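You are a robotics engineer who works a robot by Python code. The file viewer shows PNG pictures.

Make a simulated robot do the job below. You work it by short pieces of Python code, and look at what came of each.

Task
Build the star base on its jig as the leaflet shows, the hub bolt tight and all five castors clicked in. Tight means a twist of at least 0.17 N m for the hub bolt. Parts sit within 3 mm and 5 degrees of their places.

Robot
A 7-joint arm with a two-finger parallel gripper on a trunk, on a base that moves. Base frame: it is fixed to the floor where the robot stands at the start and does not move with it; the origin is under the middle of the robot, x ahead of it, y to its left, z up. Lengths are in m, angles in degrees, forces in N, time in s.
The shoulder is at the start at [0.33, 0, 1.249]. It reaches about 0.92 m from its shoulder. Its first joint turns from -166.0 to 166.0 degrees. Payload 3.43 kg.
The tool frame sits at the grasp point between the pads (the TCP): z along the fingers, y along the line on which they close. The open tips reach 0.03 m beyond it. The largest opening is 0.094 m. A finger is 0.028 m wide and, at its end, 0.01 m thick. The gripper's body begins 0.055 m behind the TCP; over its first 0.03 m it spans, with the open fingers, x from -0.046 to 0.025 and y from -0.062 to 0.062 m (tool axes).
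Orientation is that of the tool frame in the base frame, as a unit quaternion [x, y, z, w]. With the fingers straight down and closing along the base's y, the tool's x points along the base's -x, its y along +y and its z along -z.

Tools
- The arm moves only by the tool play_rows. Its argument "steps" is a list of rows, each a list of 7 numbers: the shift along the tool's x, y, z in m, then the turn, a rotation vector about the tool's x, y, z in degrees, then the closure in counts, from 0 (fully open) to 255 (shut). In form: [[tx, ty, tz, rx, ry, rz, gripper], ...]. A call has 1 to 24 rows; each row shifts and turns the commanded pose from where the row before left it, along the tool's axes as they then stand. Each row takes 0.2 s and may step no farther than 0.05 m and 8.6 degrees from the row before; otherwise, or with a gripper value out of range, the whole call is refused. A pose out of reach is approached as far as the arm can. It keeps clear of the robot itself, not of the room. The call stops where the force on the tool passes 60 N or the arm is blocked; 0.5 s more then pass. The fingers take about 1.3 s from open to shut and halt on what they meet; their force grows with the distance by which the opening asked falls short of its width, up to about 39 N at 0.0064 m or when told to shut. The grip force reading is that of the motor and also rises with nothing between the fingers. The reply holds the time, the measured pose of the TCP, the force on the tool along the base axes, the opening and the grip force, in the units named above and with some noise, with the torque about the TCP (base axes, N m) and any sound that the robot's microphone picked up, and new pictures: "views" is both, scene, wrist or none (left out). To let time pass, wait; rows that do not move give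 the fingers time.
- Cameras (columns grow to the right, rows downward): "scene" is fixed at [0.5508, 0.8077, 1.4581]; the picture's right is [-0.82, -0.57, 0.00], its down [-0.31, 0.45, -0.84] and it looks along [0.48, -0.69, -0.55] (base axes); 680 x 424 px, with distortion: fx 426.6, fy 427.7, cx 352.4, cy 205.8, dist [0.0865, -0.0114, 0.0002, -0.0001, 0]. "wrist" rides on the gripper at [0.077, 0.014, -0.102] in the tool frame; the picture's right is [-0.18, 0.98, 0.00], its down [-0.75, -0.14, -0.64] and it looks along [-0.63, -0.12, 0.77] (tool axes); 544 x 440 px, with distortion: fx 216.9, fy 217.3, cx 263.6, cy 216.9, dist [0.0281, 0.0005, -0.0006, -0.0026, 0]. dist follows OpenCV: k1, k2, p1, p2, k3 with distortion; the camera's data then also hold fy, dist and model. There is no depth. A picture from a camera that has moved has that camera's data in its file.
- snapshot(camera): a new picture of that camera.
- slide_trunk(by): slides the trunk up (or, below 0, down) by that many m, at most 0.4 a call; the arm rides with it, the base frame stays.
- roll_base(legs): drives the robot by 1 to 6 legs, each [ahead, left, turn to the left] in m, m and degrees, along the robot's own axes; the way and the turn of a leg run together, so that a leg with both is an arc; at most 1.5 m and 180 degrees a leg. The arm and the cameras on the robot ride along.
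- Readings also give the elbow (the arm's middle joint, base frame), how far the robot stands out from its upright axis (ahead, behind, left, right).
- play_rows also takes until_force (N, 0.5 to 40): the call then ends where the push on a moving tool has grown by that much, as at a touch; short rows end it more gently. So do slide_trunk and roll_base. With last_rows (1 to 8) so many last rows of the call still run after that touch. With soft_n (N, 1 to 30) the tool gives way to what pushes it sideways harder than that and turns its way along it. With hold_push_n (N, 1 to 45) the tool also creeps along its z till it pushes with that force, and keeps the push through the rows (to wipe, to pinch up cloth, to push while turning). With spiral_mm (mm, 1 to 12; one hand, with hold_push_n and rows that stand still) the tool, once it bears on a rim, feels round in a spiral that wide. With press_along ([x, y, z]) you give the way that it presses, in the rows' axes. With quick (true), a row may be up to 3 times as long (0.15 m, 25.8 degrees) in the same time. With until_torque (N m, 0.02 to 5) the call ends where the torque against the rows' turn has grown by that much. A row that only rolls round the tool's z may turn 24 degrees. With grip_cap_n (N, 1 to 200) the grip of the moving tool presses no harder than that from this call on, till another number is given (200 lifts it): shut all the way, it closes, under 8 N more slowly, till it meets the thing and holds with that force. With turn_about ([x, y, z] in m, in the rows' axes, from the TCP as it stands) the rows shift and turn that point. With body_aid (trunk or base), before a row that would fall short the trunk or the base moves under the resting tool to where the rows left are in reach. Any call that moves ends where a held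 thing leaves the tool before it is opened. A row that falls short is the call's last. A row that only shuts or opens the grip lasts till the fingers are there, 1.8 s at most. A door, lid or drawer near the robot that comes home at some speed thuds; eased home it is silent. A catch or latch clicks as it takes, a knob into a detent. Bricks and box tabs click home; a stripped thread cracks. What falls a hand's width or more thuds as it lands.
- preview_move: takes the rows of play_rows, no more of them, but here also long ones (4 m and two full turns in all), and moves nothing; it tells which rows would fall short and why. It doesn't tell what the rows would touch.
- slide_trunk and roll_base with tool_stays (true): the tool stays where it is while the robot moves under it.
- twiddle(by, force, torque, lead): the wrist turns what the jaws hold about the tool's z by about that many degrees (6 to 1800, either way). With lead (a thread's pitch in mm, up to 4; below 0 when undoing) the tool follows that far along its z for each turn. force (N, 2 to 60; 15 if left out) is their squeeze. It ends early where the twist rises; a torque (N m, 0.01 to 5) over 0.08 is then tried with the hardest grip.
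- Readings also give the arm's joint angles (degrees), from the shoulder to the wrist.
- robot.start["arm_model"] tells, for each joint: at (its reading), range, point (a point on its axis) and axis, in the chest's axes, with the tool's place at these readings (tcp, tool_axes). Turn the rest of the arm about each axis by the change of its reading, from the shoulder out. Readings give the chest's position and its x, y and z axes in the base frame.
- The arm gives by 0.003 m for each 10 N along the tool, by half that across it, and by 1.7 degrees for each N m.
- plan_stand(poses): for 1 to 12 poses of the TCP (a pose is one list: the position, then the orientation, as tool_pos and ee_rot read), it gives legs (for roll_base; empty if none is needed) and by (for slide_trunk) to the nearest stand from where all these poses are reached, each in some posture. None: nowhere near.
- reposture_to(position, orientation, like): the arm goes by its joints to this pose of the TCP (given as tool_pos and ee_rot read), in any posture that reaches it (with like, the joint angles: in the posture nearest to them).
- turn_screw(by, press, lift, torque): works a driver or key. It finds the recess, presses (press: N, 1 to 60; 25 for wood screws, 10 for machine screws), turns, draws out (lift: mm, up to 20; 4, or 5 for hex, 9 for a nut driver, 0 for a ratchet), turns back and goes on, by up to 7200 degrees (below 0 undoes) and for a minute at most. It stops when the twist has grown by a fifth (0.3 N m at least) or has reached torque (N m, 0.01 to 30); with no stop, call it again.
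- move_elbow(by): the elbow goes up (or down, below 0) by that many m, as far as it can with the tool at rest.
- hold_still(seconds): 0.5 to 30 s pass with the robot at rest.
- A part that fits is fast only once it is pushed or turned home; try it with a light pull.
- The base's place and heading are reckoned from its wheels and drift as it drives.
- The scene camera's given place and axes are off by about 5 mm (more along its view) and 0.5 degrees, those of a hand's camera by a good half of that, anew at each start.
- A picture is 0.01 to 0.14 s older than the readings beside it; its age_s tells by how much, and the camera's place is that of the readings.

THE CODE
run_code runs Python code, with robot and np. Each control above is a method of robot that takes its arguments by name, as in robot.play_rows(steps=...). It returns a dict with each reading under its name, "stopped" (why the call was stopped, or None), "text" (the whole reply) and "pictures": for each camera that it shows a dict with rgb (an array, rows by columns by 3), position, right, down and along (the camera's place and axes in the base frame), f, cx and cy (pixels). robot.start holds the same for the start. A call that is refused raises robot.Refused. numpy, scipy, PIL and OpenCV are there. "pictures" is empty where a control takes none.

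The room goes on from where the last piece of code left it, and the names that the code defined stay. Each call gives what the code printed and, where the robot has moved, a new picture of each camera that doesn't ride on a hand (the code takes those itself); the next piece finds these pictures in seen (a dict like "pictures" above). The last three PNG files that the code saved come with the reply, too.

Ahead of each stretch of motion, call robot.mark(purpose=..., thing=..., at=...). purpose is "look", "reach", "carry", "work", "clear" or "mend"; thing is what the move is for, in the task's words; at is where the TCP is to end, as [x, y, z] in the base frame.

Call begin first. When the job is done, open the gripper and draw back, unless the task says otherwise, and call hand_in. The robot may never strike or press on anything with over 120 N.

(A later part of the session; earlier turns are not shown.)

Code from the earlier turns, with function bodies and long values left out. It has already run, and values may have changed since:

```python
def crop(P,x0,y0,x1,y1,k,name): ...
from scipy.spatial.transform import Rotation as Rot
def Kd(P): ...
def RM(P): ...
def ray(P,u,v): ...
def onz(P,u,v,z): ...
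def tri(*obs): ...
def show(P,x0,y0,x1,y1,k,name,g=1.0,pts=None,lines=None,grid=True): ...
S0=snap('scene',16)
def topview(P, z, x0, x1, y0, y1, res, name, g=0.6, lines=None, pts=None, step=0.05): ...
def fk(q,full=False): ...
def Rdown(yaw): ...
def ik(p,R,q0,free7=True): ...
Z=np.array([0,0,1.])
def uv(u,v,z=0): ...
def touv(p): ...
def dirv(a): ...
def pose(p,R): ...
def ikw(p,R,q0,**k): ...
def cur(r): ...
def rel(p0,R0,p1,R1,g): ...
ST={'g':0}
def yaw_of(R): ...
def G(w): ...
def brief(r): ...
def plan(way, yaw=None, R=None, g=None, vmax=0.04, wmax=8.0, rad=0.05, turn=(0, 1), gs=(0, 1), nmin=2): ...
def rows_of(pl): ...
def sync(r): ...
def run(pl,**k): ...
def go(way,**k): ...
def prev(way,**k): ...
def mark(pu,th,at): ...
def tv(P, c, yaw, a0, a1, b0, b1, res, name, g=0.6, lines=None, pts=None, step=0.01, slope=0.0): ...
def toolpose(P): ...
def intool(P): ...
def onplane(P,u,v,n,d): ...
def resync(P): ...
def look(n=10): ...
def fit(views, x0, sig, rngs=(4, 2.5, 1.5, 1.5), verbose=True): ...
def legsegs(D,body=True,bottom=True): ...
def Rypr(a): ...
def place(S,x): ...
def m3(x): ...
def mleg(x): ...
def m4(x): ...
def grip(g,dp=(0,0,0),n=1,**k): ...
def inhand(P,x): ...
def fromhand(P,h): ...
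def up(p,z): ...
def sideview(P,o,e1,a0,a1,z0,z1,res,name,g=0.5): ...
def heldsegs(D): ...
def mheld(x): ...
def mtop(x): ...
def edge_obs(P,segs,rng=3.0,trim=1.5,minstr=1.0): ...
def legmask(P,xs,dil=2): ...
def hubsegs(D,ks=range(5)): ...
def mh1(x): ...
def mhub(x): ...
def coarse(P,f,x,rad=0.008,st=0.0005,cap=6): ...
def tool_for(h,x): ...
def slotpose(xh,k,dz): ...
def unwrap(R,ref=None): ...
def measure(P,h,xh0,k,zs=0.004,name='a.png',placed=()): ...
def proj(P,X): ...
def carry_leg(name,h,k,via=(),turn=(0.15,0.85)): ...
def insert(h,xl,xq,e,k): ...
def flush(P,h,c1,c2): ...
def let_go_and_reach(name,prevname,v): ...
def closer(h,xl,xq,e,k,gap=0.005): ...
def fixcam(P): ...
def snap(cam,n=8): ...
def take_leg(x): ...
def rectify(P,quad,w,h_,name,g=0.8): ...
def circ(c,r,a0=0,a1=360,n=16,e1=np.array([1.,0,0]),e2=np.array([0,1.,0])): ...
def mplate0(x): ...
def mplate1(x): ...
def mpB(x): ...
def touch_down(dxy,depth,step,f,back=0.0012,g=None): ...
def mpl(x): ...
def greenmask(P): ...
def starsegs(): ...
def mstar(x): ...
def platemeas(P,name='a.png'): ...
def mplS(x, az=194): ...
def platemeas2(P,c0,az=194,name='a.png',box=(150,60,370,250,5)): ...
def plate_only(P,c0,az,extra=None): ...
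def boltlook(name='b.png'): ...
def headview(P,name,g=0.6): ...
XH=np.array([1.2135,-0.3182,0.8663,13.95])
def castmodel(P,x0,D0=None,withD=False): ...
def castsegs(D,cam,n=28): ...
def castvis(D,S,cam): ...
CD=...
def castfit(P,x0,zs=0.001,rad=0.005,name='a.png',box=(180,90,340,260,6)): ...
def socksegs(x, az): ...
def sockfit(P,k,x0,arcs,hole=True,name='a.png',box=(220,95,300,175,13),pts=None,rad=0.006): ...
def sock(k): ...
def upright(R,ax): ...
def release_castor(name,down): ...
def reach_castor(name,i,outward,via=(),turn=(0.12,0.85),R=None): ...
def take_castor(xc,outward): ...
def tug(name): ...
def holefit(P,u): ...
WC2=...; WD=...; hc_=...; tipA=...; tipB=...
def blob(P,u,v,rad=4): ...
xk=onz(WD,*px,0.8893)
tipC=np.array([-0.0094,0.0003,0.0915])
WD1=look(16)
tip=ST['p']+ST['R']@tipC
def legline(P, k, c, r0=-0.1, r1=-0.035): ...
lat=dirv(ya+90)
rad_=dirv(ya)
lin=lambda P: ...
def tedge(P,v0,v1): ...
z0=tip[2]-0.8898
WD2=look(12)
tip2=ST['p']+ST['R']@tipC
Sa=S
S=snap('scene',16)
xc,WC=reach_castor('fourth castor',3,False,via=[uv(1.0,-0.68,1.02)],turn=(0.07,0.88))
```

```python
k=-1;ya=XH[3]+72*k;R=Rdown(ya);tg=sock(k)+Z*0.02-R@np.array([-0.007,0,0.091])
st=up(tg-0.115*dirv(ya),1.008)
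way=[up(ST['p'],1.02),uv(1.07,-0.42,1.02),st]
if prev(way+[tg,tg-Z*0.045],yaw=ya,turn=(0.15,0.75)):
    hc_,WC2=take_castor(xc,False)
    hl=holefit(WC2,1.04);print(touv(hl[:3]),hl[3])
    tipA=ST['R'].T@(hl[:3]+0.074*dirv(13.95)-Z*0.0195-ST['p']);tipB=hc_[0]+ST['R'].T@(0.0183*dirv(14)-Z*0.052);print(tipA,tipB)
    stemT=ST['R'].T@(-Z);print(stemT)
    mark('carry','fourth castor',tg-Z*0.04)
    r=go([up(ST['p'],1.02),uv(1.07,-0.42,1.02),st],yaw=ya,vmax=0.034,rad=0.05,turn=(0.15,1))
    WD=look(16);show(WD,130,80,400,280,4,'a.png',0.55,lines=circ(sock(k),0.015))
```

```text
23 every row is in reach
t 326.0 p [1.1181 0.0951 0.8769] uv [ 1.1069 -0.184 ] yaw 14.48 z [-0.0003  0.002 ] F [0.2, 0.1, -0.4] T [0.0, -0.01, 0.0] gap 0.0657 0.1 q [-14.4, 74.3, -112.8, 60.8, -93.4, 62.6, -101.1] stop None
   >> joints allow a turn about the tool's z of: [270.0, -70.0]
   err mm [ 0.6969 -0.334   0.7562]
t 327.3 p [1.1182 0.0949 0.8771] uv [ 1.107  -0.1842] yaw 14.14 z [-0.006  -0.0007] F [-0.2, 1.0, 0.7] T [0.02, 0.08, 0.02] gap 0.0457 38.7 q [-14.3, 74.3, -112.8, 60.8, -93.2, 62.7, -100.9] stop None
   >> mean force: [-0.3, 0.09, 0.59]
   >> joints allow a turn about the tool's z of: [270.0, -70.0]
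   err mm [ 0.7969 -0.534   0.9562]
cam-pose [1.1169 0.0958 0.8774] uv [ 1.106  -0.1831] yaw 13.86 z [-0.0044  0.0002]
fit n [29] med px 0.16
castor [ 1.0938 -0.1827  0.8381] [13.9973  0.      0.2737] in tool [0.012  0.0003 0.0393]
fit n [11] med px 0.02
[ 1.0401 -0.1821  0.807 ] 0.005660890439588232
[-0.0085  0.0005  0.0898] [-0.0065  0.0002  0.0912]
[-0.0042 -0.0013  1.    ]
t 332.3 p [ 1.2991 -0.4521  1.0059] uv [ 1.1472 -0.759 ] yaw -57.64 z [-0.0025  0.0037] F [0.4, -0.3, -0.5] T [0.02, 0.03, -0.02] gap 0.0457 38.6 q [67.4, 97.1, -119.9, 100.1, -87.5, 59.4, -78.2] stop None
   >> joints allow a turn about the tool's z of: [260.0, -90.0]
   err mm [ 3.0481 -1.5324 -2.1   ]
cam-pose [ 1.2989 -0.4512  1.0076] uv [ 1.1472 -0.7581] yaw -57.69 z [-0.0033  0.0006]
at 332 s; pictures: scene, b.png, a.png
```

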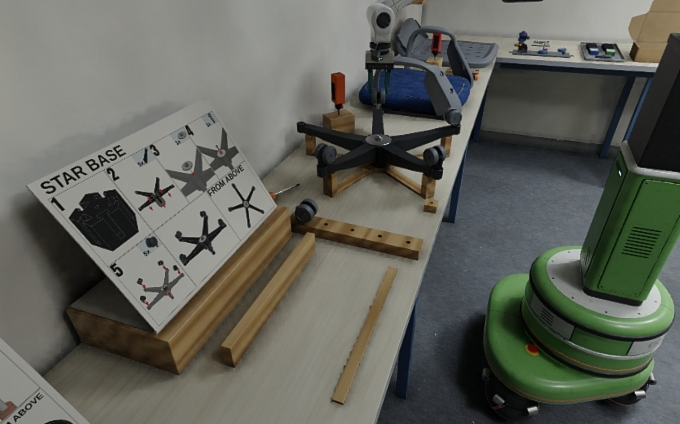

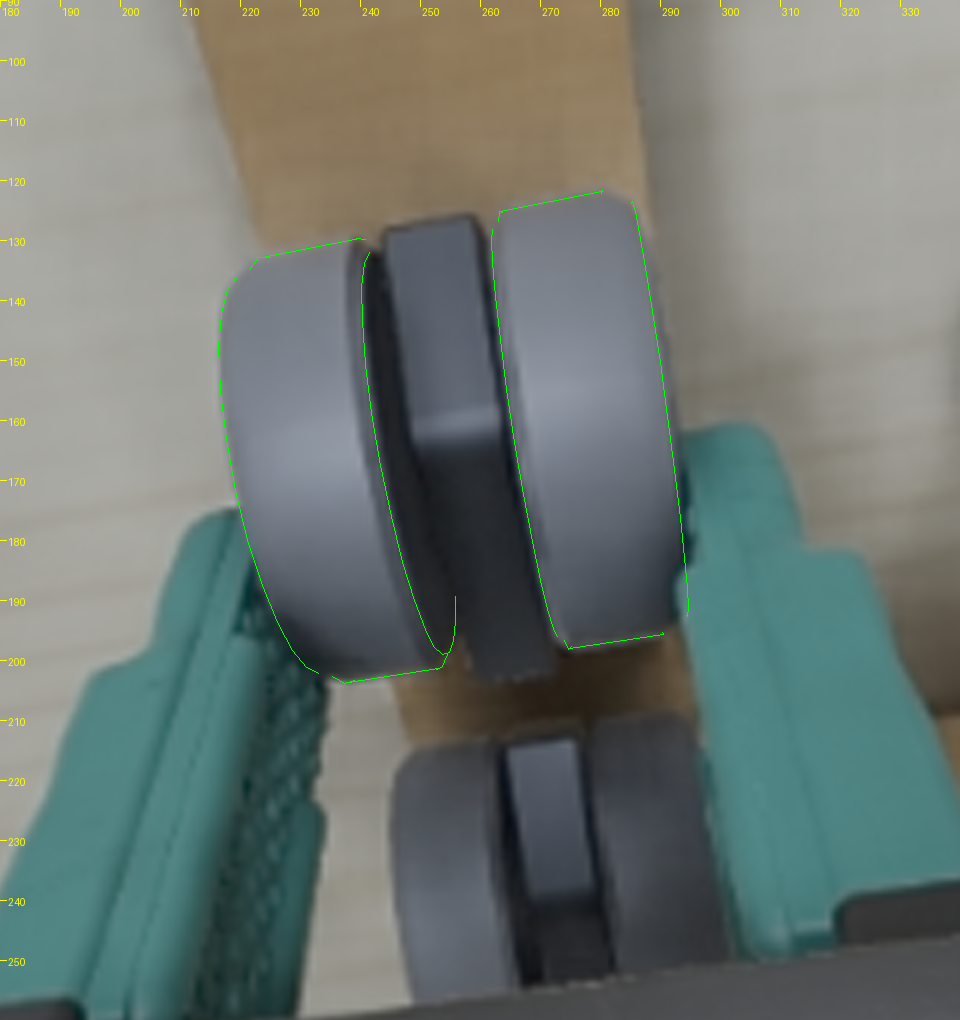

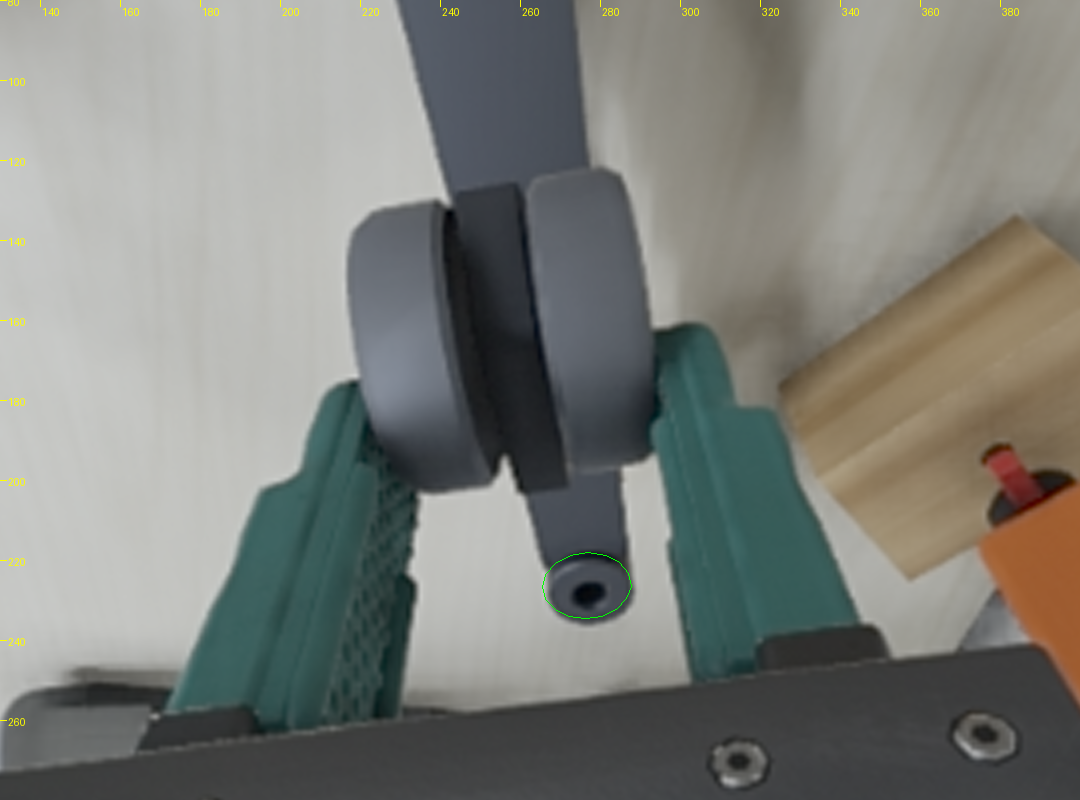

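```python
px=blob(WD,277.2,228.3,7);xk=onz(WD,*px,0.8893);print(px,xk,sock(k),np.linalg.norm((xk-XH[:3])[:2]))
print('driver',touv(tri((WD,391,205),(S0,338,106))[0]))
lat=dirv(ya+90);rad_=dirv(ya);xk=xk+rad_*0.003
tipC=np.array([-0.0087,0.0003,0.0905]);R=Rdown(ya)
r=go([up(xk,0.8888+0.008)-R@tipC],yaw=ya,vmax=0.022)
WD1=look(16);tip=ST['p']+ST['R']@tipC
o1,L1=legline(WD1,k,xk);e=tip-xk-lat*o1;print('radial,lateral,up',e@rad_*1000,e@lat*1000,e[2]*1000)
SD1=snap('scene',16);show(SD1,355,65,400,125,17,'b.png',0.6)
c1=onz(WD,384.3,133.5,0.7775);c2=onz(WD,324.8,176.5,0.7775)
show(WD1,100,0,500,260,2.8,'a.png',0.55,lines=L1,pts=[c1,c2]);show(WD1,255,70,305,135,14,'c.png',0.55)
```

```text
(np.float64(276.9429273028921), np.float64(228.53159288865427)) [ 1.3625 -0.5574  0.8893] [ 1.3606 -0.5541  0.8898] 0.28186274764037367
driver [ 1.3317 -0.8265  0.8783]
t 334.3 p [ 1.3591 -0.5528  0.9883] uv [ 1.1804 -0.8714] yaw -58.05 z [0.0056 0.006 ] F [-0.2, 0.1, -0.6] T [-0.02, 0.0, 0.0] gap 0.0457 38.8 q [71.0, 92.3, -119.8, 81.1, -82.1, 60.6, -100.5] stop None
   >> joints allow a turn about the tool's z of: [280.0, -70.0]
   err mm [-0.1773 -0.0472  1.    ]
cam-pose [ 1.3594 -0.5521  0.986 ] uv [ 1.1809 -0.8708] yaw -58.12 z [0.0042 0.0046]
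fit n [27] med px 0.07
leg line mm [ 1.7855 17.7768 16.0777]
radial,lateral,up -0.6035972105459597 -0.7776971033061745 6.17723748288268
at 334 s; pictures: scene, b.png, a.png, c.png
```

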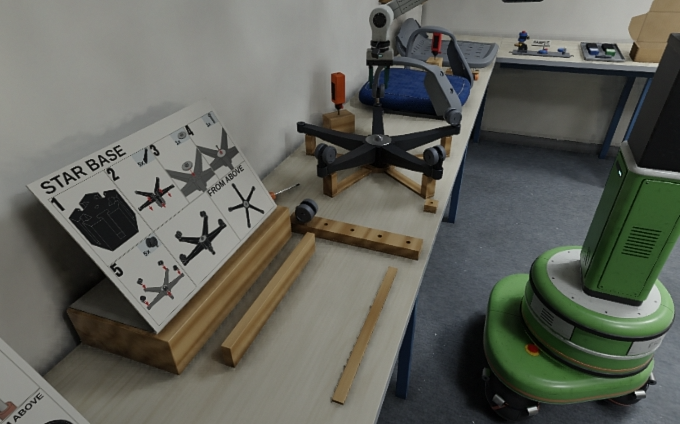

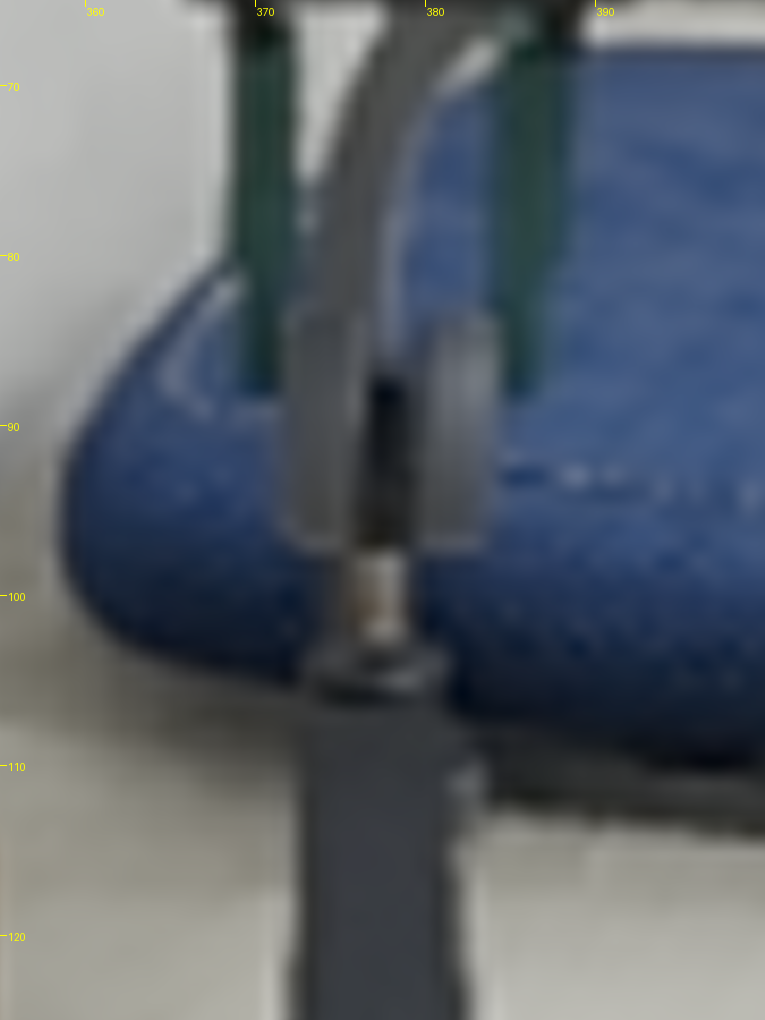

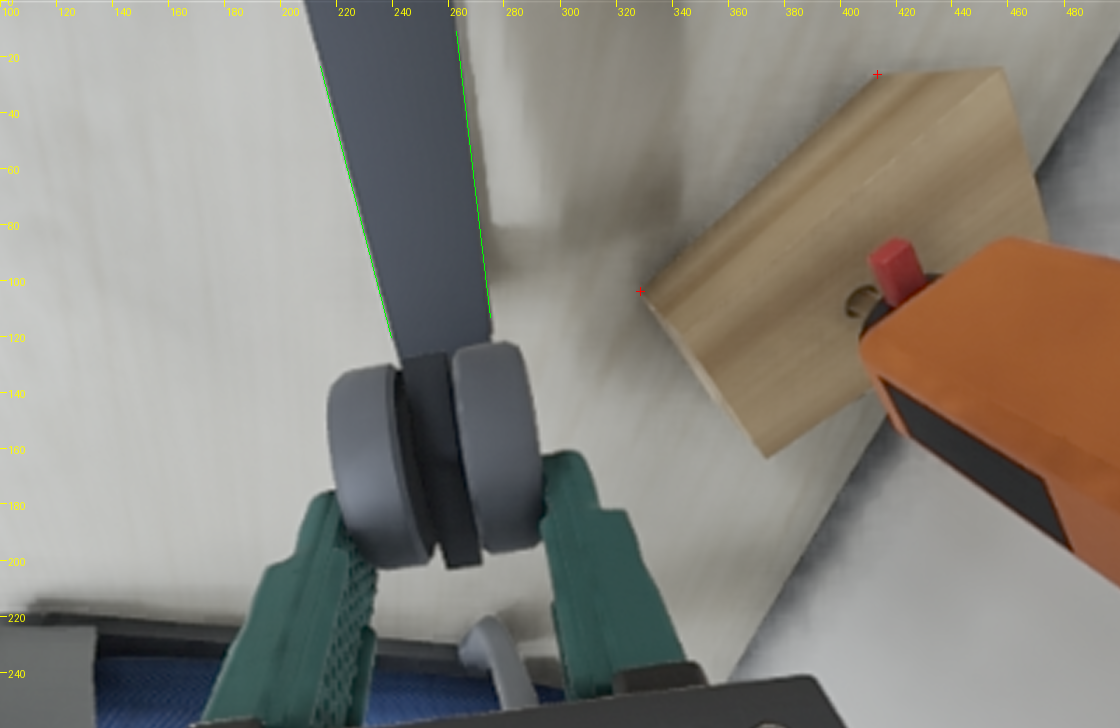

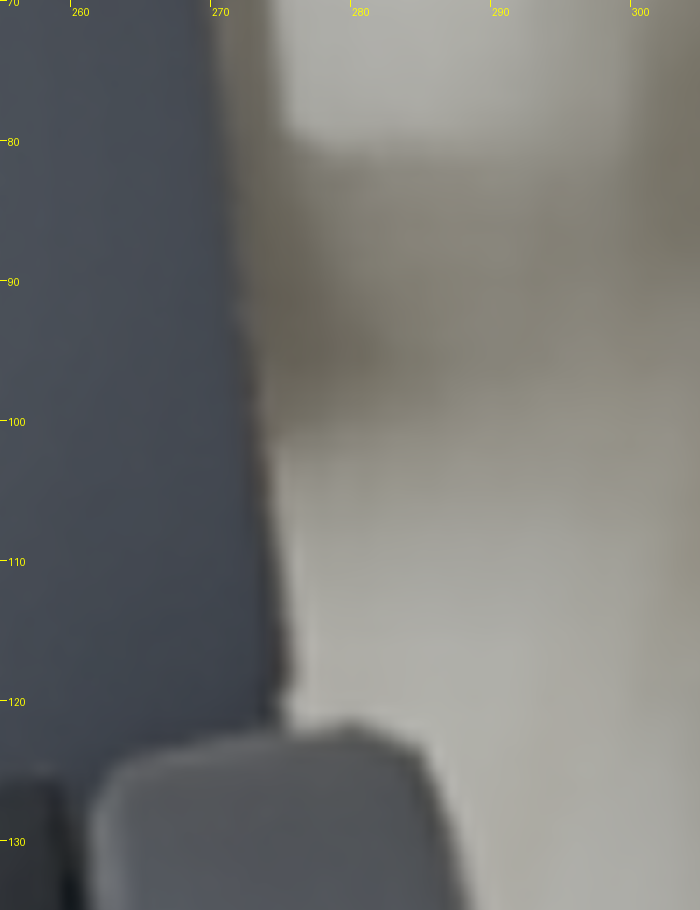

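```python
import inspect
mark('work','fourth castor',ST['p']-Z*0.027)
r=touch_down(lat*0.0006-rad_*0.0002,tip[2]-0.8898+0.026,0.002,8,back=0)
print(r['text'])
```

```text
t 336.1 p [ 1.3594 -0.553   0.9815] uv [ 1.1807 -0.8716] yaw -58.15 z [0.0064 0.0033] F [-1.3, -0.3, 1.1] T [-0.01, 0.01, -0.01] gap 0.0457 39.0 q [70.6, 91.8, -120.2, 80.6, -82.6, 60.3, -100.3] stop stopped in row 6: the force on the tool changed by as much as was asked; the commanded pose now lies on the row's line, as far along as the tool got
   >> joints allow a turn about the tool's z of: [280.0, -70.0]
   >> stopped in row 6: the force on the tool changed by as much as was asked; the commanded pose now lies on the row's line, as far along as the tool got
clock: 336.1
tool_pos: [1.3594, -0.553, 0.9815]
ee_rot: [0.486, 0.874, 0.003, 0.002]
force: [-1.3, -0.3, 1.1]
torque: [-0.01, 0.01, -0.01]
finger_gap: 0.0457
finger_force: 39.0
joint angles: [70.6, 91.8, -120.2, 80.6, -82.6, 60.3, -100.3]
elbow: [1.0979, -0.6851, 1.3422]
joints allow a turn about the tool's z of: [280.0, -70.0]
trunk travel left (down, up): [-0.546, 0.064]
robot x, y, heading: [0.55, -0.4729, 14.0]
stands out: [0.822, 0.45, 0.317, 0.421]
chest position: [0.8679, -0.3937, 1.3508]
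chest axes: [[0.9699, 0.2435, -0.0002], [-0.2435, 0.9699, 0.0001], [0.0002, 0.0, 1.0]]
stopped in row 6: the force on the tool changed by as much as was asked; the commanded pose now lies on the row's line, as far along as the tool got
at 336 s; pictures: scene
```

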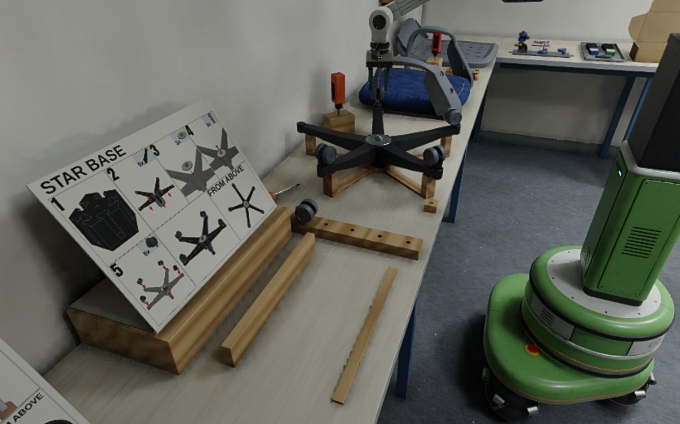

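```python
P=look(8);S=snap('scene',8)
tip=ST['p']+ST['R']@np.array([-0.0087,0.0003,0.0905]);print(tip,xk,sock(-1))
print(proj(S,tip),proj(P,tip))
show(S,350,70,410,130,14,'a.png',0.5,pts=[tip,xk])
show(P,150,60,390,300,4,'b.png',0.5,pts=[tip,xk])
```

```text
cam-pose [ 1.3602 -0.552   0.9813] uv [ 1.1817 -0.8708] yaw -58.17 z [ 0.0052 -0.0007]
[ 1.3655 -0.5593  0.8908] [ 1.3641 -0.56    0.8893] [ 1.3606 -0.5541  0.8898]
[[379.4395 103.5495]] [[263.839  159.9757]]
at 336 s; pictures: a.png, b.png
```

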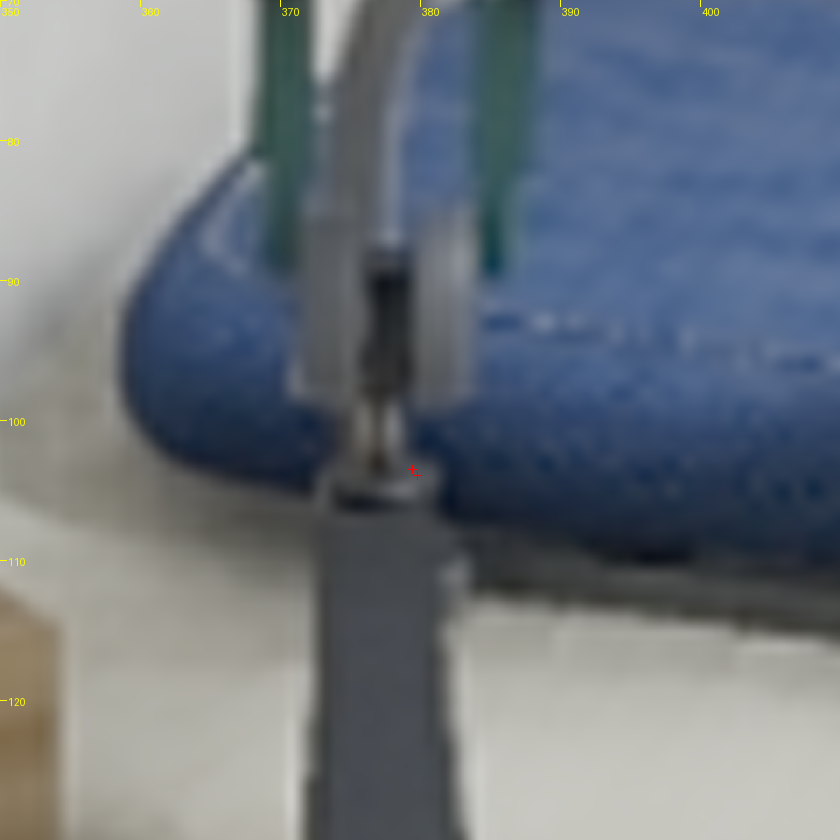

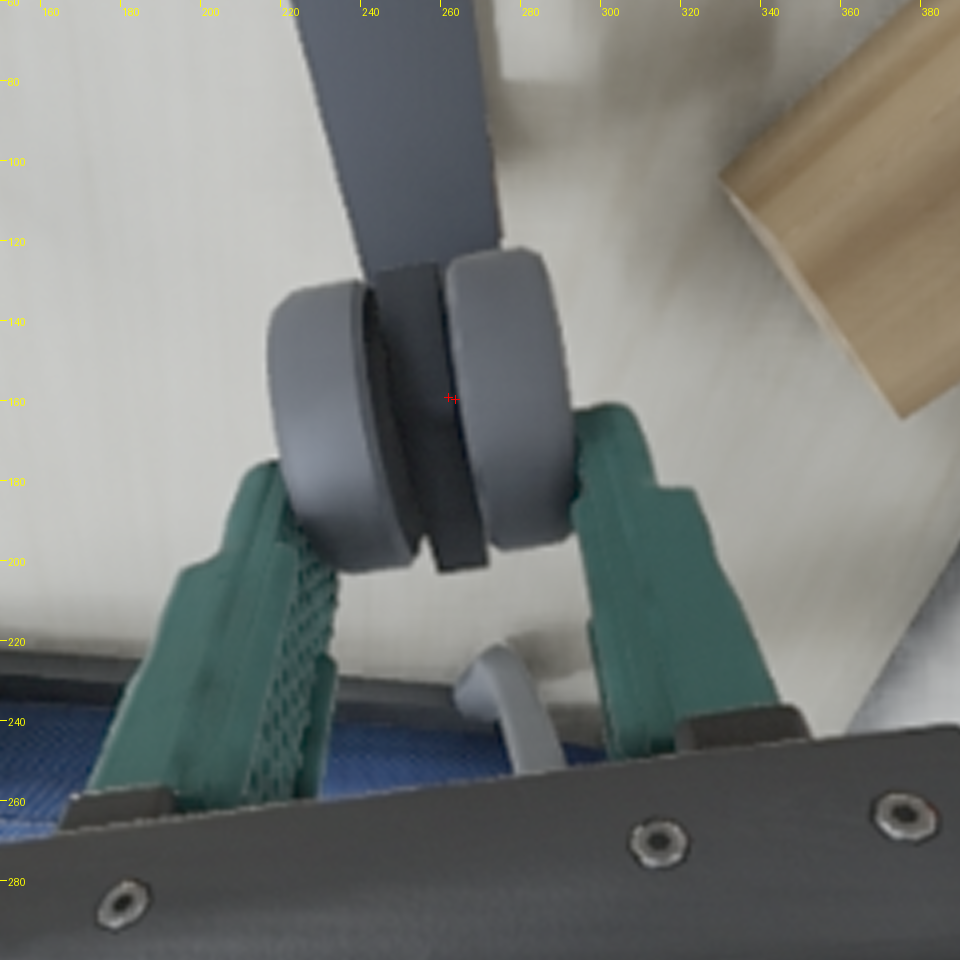

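```python
S=snap('scene',24)
show(S,365,92,389,112,40,'a.png',0.6)
a=np.asarray(S['rgb'],float)
np.set_printoptions(linewidth=200)
print(np.round(a[97:109,371:383].mean(2)).astype(int))
print(np.round(a[97:109,371:383,0]-a[97:109,371:383,2]).astype(int))
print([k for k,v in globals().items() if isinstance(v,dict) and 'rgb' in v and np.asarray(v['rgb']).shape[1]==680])
```

```text
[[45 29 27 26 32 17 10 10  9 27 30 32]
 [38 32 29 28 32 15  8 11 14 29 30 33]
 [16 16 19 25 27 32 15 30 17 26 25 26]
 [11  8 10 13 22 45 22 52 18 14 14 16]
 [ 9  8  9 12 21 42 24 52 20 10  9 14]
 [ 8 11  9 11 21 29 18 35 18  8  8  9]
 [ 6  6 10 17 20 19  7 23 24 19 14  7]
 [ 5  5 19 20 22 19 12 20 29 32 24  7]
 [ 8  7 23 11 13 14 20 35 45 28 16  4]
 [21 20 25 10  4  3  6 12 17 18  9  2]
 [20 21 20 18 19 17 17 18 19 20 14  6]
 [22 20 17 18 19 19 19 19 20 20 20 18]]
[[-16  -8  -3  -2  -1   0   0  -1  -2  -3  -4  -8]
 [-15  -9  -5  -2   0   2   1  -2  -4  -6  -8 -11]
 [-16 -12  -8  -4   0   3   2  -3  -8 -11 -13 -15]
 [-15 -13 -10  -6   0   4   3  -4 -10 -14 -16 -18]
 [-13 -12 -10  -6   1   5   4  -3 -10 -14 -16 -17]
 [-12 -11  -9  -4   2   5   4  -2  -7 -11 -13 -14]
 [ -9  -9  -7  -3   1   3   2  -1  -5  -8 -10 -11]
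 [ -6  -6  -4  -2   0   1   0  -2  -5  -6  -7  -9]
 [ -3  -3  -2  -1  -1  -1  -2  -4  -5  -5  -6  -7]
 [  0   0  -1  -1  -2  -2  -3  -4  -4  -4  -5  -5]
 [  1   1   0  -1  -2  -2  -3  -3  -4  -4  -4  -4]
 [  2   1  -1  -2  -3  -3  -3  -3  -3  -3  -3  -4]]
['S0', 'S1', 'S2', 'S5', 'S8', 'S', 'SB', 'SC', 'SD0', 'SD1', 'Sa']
at 336 s; pictures: a.png
```

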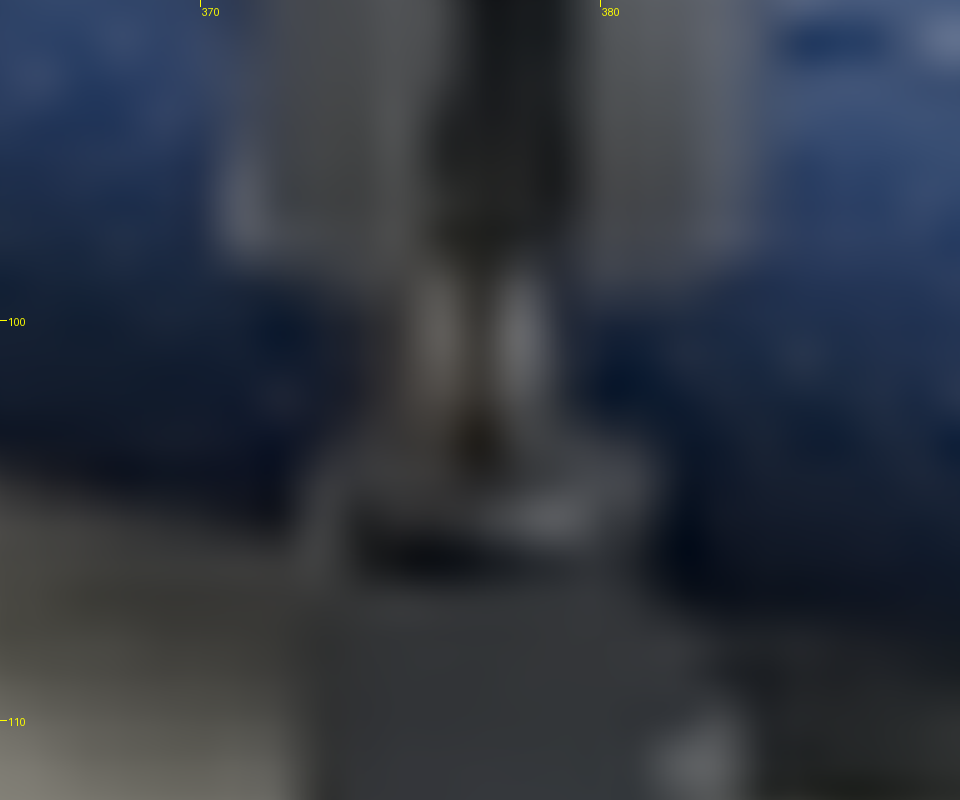

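```python
from PIL import Image
ims=[]
for n in ['SB','SC','SD0','SD1','Sa','S']:
    a=np.asarray(globals()[n]['rgb'],float)[94:110,369:385]
    a=np.clip((a/90)**0.6,0,1)*255
    ims.append(np.asarray(Image.fromarray(a.astype(np.uint8)).resize((400,400),Image.BICUBIC)))
Image.fromarray(np.vstack([np.hstack(ims[:3]),np.hstack(ims[3:])])).save('a.png')
for n in ['SD1','Sa']:
    print(np.round(np.asarray(globals()[n]['rgb'],float)[99:109,371:383].mean(2)).astype(int))
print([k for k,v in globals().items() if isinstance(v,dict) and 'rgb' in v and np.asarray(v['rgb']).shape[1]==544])
```

```text
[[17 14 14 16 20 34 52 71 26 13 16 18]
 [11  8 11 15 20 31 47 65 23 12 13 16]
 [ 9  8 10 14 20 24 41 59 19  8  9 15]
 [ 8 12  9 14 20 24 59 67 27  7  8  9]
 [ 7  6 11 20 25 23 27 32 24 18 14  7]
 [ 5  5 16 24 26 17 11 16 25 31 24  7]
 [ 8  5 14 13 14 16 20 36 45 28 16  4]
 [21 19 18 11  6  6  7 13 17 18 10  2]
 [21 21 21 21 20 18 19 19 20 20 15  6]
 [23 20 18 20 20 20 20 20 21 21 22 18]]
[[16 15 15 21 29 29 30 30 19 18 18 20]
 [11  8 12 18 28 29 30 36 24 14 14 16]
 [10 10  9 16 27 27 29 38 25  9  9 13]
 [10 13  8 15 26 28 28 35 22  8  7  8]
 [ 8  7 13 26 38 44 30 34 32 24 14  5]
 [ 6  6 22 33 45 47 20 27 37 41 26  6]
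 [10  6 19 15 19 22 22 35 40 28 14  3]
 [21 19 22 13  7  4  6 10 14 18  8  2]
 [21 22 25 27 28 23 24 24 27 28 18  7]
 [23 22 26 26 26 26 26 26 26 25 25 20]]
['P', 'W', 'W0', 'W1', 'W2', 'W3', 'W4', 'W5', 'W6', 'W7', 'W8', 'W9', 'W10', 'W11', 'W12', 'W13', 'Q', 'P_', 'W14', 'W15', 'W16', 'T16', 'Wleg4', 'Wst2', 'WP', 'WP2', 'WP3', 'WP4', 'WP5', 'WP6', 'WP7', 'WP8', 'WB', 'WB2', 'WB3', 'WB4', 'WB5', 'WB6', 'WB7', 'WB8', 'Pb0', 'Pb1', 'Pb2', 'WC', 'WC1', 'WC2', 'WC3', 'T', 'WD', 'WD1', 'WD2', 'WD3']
at 336 s; pictures: a.png
```

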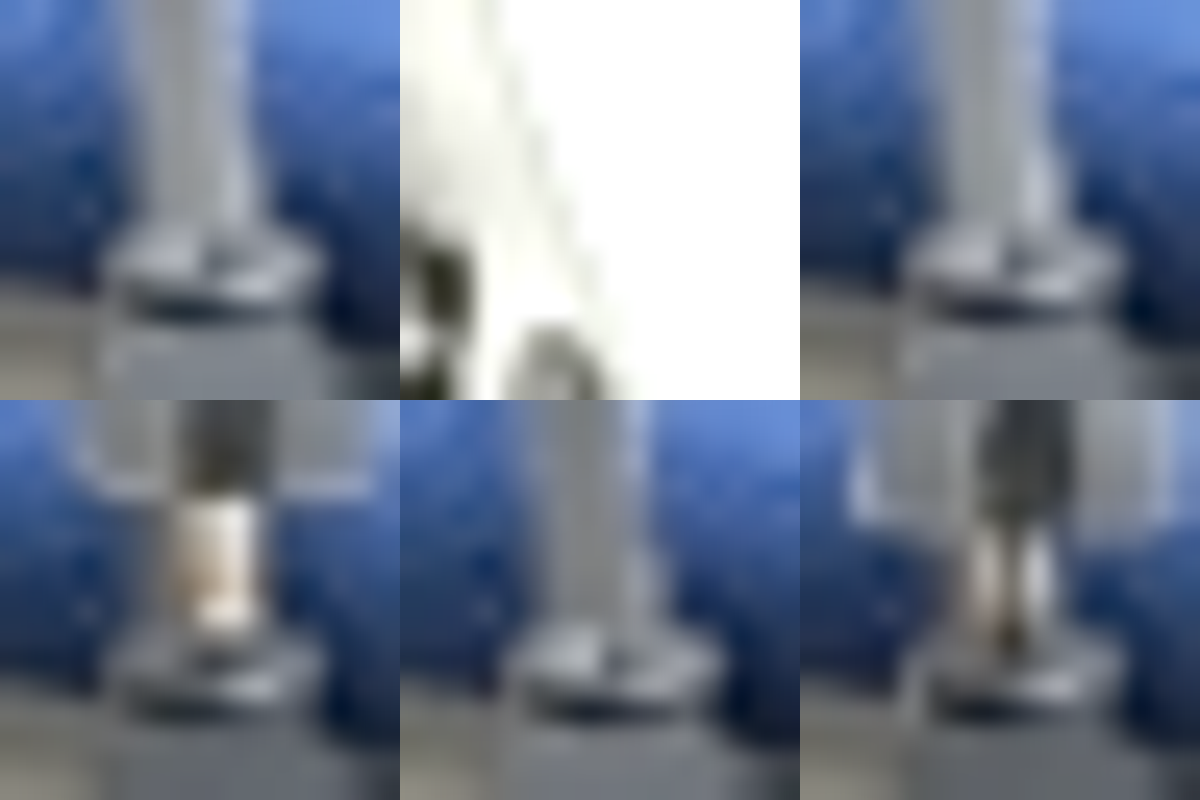

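```python
mark('work','fourth castor',ST['p']-rad_*0.0036-Z*0.022)
R=ST['R']
rows=[list(map(float,R.T@d))+[0,0,0,255] for d in [Z*0.0012-rad_*0.0008,-rad_*0.0028-lat*0.0003,-Z*0.0006]+[-Z*0.002]*14]
r=robot.play_rows(steps=rows,until_force=8);brief(r);sync(r);ST['g']=255
```

```text
t 339.9 p [ 1.359  -0.5514  0.9598] uv [ 1.1807 -0.87  ] yaw -58.15 z [0.0047 0.0043] F [2.2, -4.3, -0.2] T [0.0, 0.04, -0.01] gap 0.0457 38.2 q [70.0, 89.8, -121.2, 79.1, -83.7, 59.0, -100.4] stop stopped in row 17: the force on the tool changed by as much as was asked; the commanded pose now lies on the row's line, as far along as the tool got
   >> joints allow a turn about the tool's z of: [280.0, -70.0]
   >> heard: snap
   >> stopped in row 17: the force on the tool changed by as much as was asked; the commanded pose now lies on the row's line, as far along as the tool got
at 340 s; pictures: scene
```

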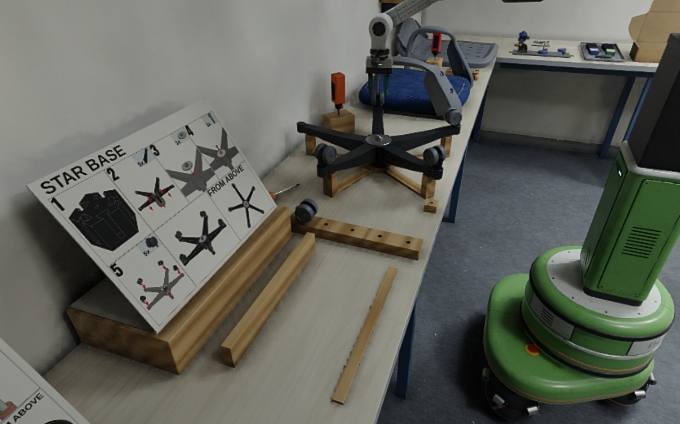

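```python
r,P,dz=tug('fourth castor')
show(P,150,60,390,300,3,'b.png',0.5)
```

```text
t 341.9 p [ 1.3584 -0.5516  0.9632] uv [ 1.1801 -0.87  ] yaw -58.15 z [ 0.0052 -0.0029] F [1.2, -2.8, -1.9] T [-0.06, -0.01, -0.05] gap 0.0457 39.2 q [70.1, 90.2, -121.2, 79.5, -83.7, 59.1, -100.0] stop stopped in row 6: the force on the tool changed by as much as was asked; the commanded pose now lies on the row's line, as far along as the tool got
   >> joints allow a turn about the tool's z of: [280.0, -70.0]
   >> stopped in row 6: the force on the tool changed by as much as was asked; the commanded pose now lies on the row's line, as far along as the tool got
cam-pose [ 1.3591 -0.5508  0.9635] uv [ 1.181  -0.8694] yaw -58.24 z [ 0.0066 -0.0003]
rose mm 3.7
at 342 s; pictures: scene, b.png
```

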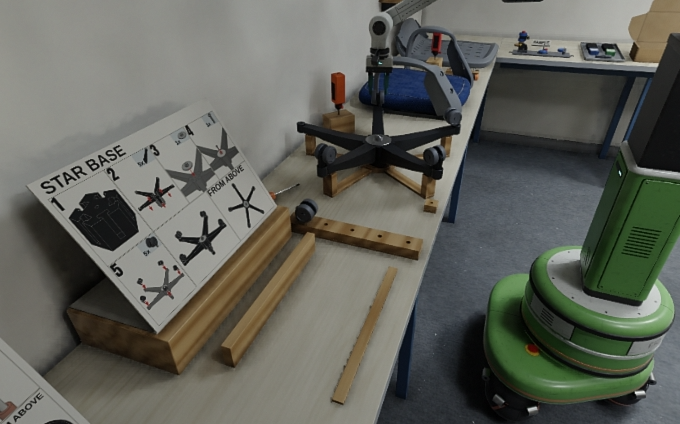

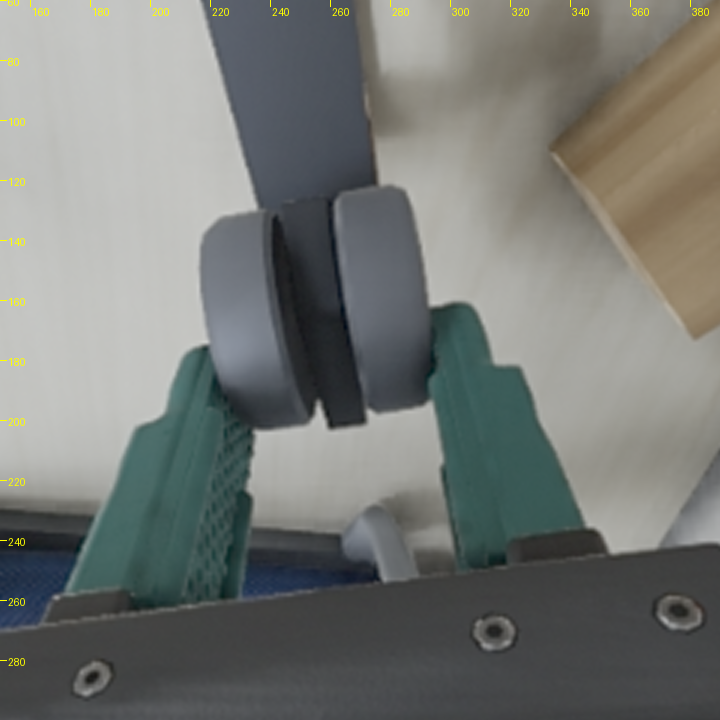

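```python
Sprev=S;S=snap('scene',16)
ims=[]
for A in [Sprev,S]:
    a=np.asarray(A['rgb'],float)[84:124,357:397]
    a=np.clip((a/110)**0.6,0,1)*255
    ims.append(np.asarray(Image.fromarray(a.astype(np.uint8)).resize((600,600),Image.BICUBIC)))
Image.fromarray(np.hstack(ims)).save('a.png')
show(S,260,170,360,250,10,'b.png',0.6)
```

```text
at 342 s; pictures: a.png, b.png
```

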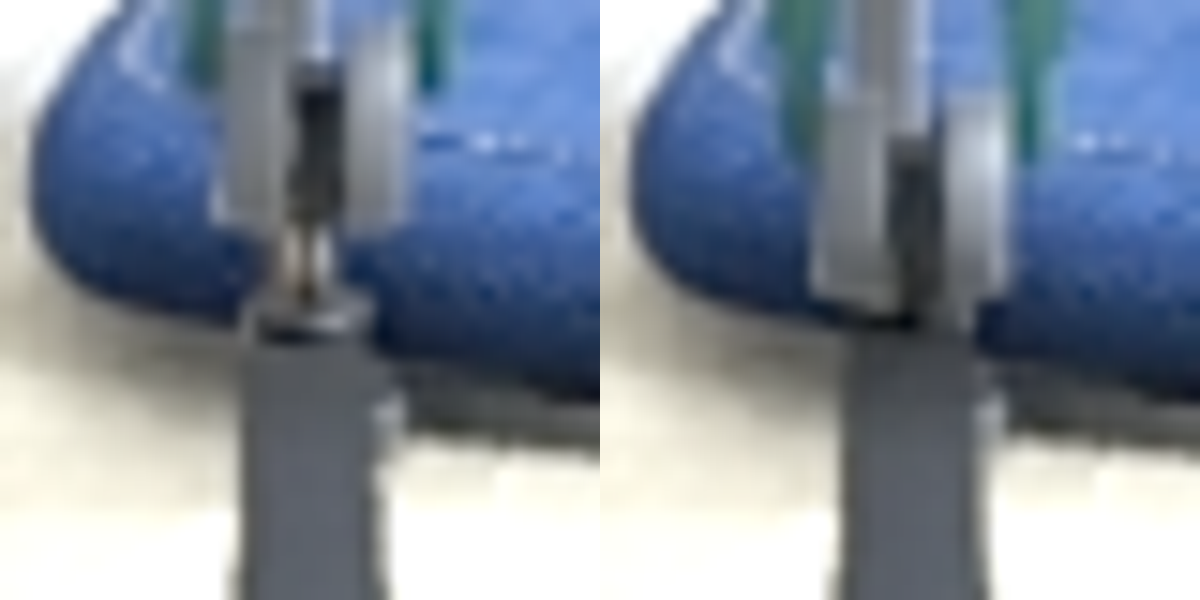

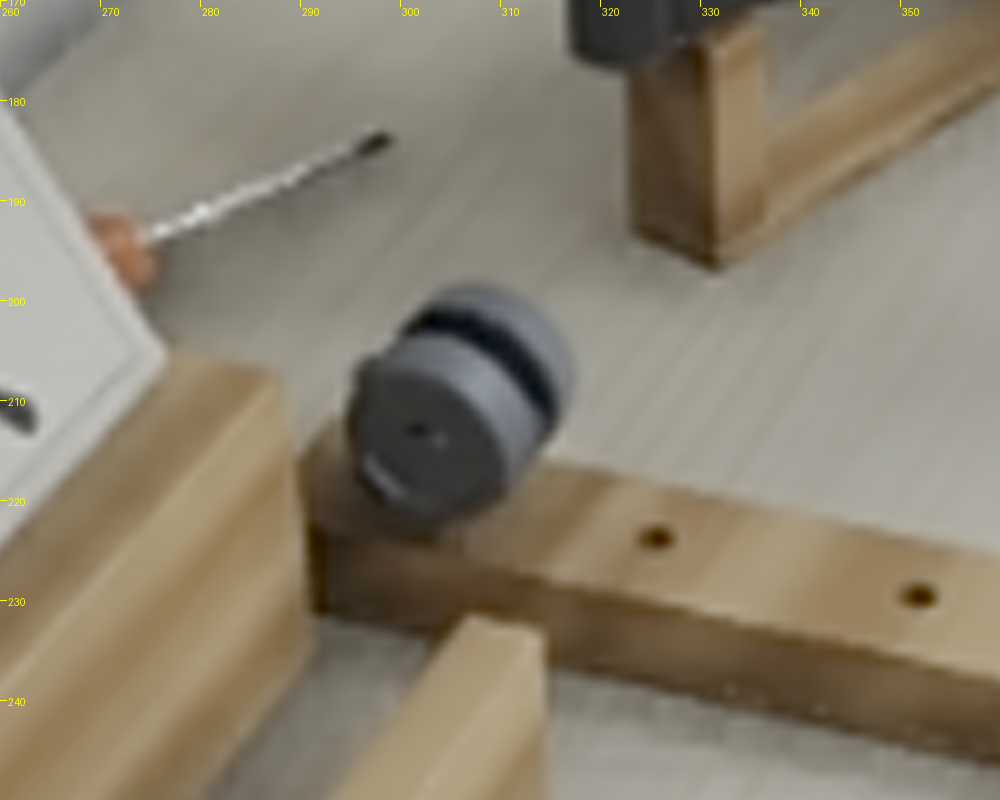

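```python
S_m1=ST['p'].copy()
release_castor('fourth castor',dz-0.0003)
print(CD)
LEAN=22
def Rlean(yaw,a=LEAN): return Rdown(yaw)@Rot.from_euler('y',-a,degrees=True).as_matrix()
xc=np.r_[uv(1.168,-0.182,0.839),14,0,0]
AX=np.array([0.013,0,0.037])
gp=xc[:3]-Rlean(14)@AX;print(touv(gp),Rlean(14)[:,2])
zt=Rlean(14)[:,2]
way=[up(ST['p'],1.025),uv(1.13,-0.30,1.02),gp-zt*0.11,gp-zt*0.04]
kw=dict(yaw=14,R=Rlean(14),rad=0.04,vmax=0.04,turn=(0.1,0.8))
print(prev(way+[gp],**kw))
g0=sock(0)-dirv(14)*0.0183+Z*0.031-Rlean(14)@AX;print(touv(g0))
print(prev(way+[gp,up(gp,1.04),up(g0,1.04),g0],yaw=14,R=Rlean(14),rad=0.04,vmax=0.04,turn=(0.05,0.4)))
print(prev([up(ST['p'],1.025),up(g0,1.04),g0],**kw))
show(WD,0,0,544,440,2,'a.png',0.7)
```

```text
t 343.5 p [ 1.3576 -0.5509  0.9597] uv [ 1.1795 -0.8692] yaw -58.15 z [ 0.0045 -0.0002] F [0.8, -0.1, -0.3] T [-0.01, 0.0, 0.02] gap 0.0658 0.0 q [70.1, 89.9, -121.3, 79.4, -83.8, 58.9, -100.0] stop None
   >> joints allow a turn about the tool's z of: [280.0, -70.0]
   err mm [-1.5303 -0.1243 -0.4   ]
{'R': np.float64(0.024632443137861244), 'r1': np.float64(0.018222556385668352), 'r2': np.float64(0.02300247977199431), 'w1': np.float64(0.02216486372971091), 'w2': np.float64(0.019118543209297068), 'w3': np.float64(0.007955830278557733), 'w4': np.float64(0.006893055488064649)}
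[ 1.1662 -0.182   0.8782] [ 0.3635  0.0906 -0.9272]
24 every row is in reach
True
[ 1.3552 -0.6097  0.96  ]
24 every row is in reach
True
17 every row is in reach
True
at 344 s; pictures: scene, a.png
```

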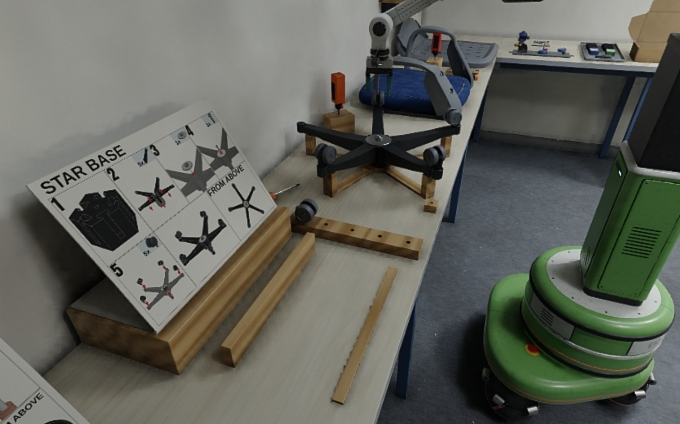

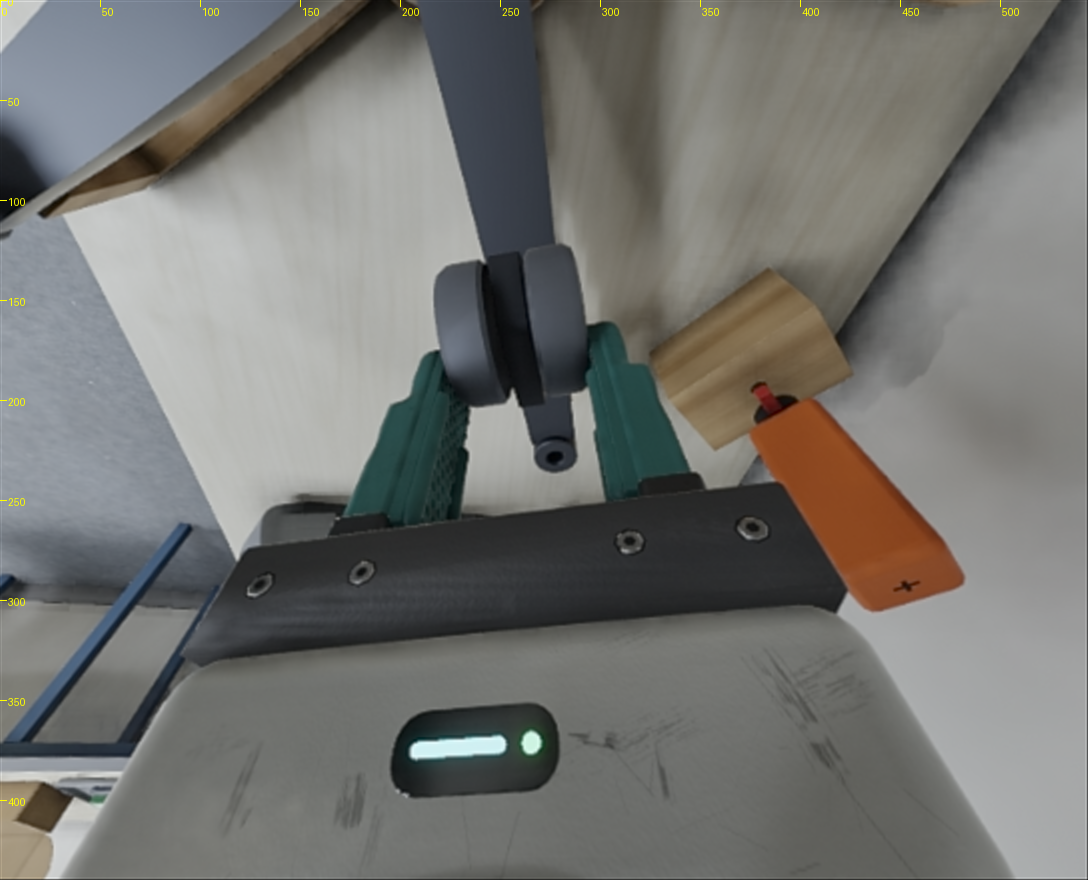

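```python
mark('reach','fifth castor',gp)
go(way,**kw)
P=look(8);WE0=P
print(proj(P,xc[:3]))
xc=castfit(P,xc,zs=0.0005,rad=0.006,name='b.png')
show(P,0,0,544,440,2,'a.png',0.7)
```

```text
t 348.6 p [1.1577 0.1102 0.9165] uv [ 1.149  -0.1792] yaw 13.92 z [0.3664 0.0922] F [0.5, 0.6, 0.6] T [-0.02, -0.02, 0.02] gap 0.0658 0.0 q [-16.8, 82.0, -116.5, 69.8, -113.3, 63.8, -80.4] stop None
   >> joints allow a turn about the tool's z of: [280.0, -90.0]
   err mm [-2.7717  2.1282  1.237 ]
cam-pose [1.1589 0.112  0.9164] uv [ 1.1507 -0.1777] yaw 13.82 z [0.364  0.0908]
[[253.8468 143.5352]]
fit n [32] med px 0.10
castor [ 1.1689 -0.1829  0.8389] [13.5504  0.     -0.0389] in tool [ 0.0122 -0.0051  0.0787]
at 349 s; pictures: scene, b.png, a.png
```

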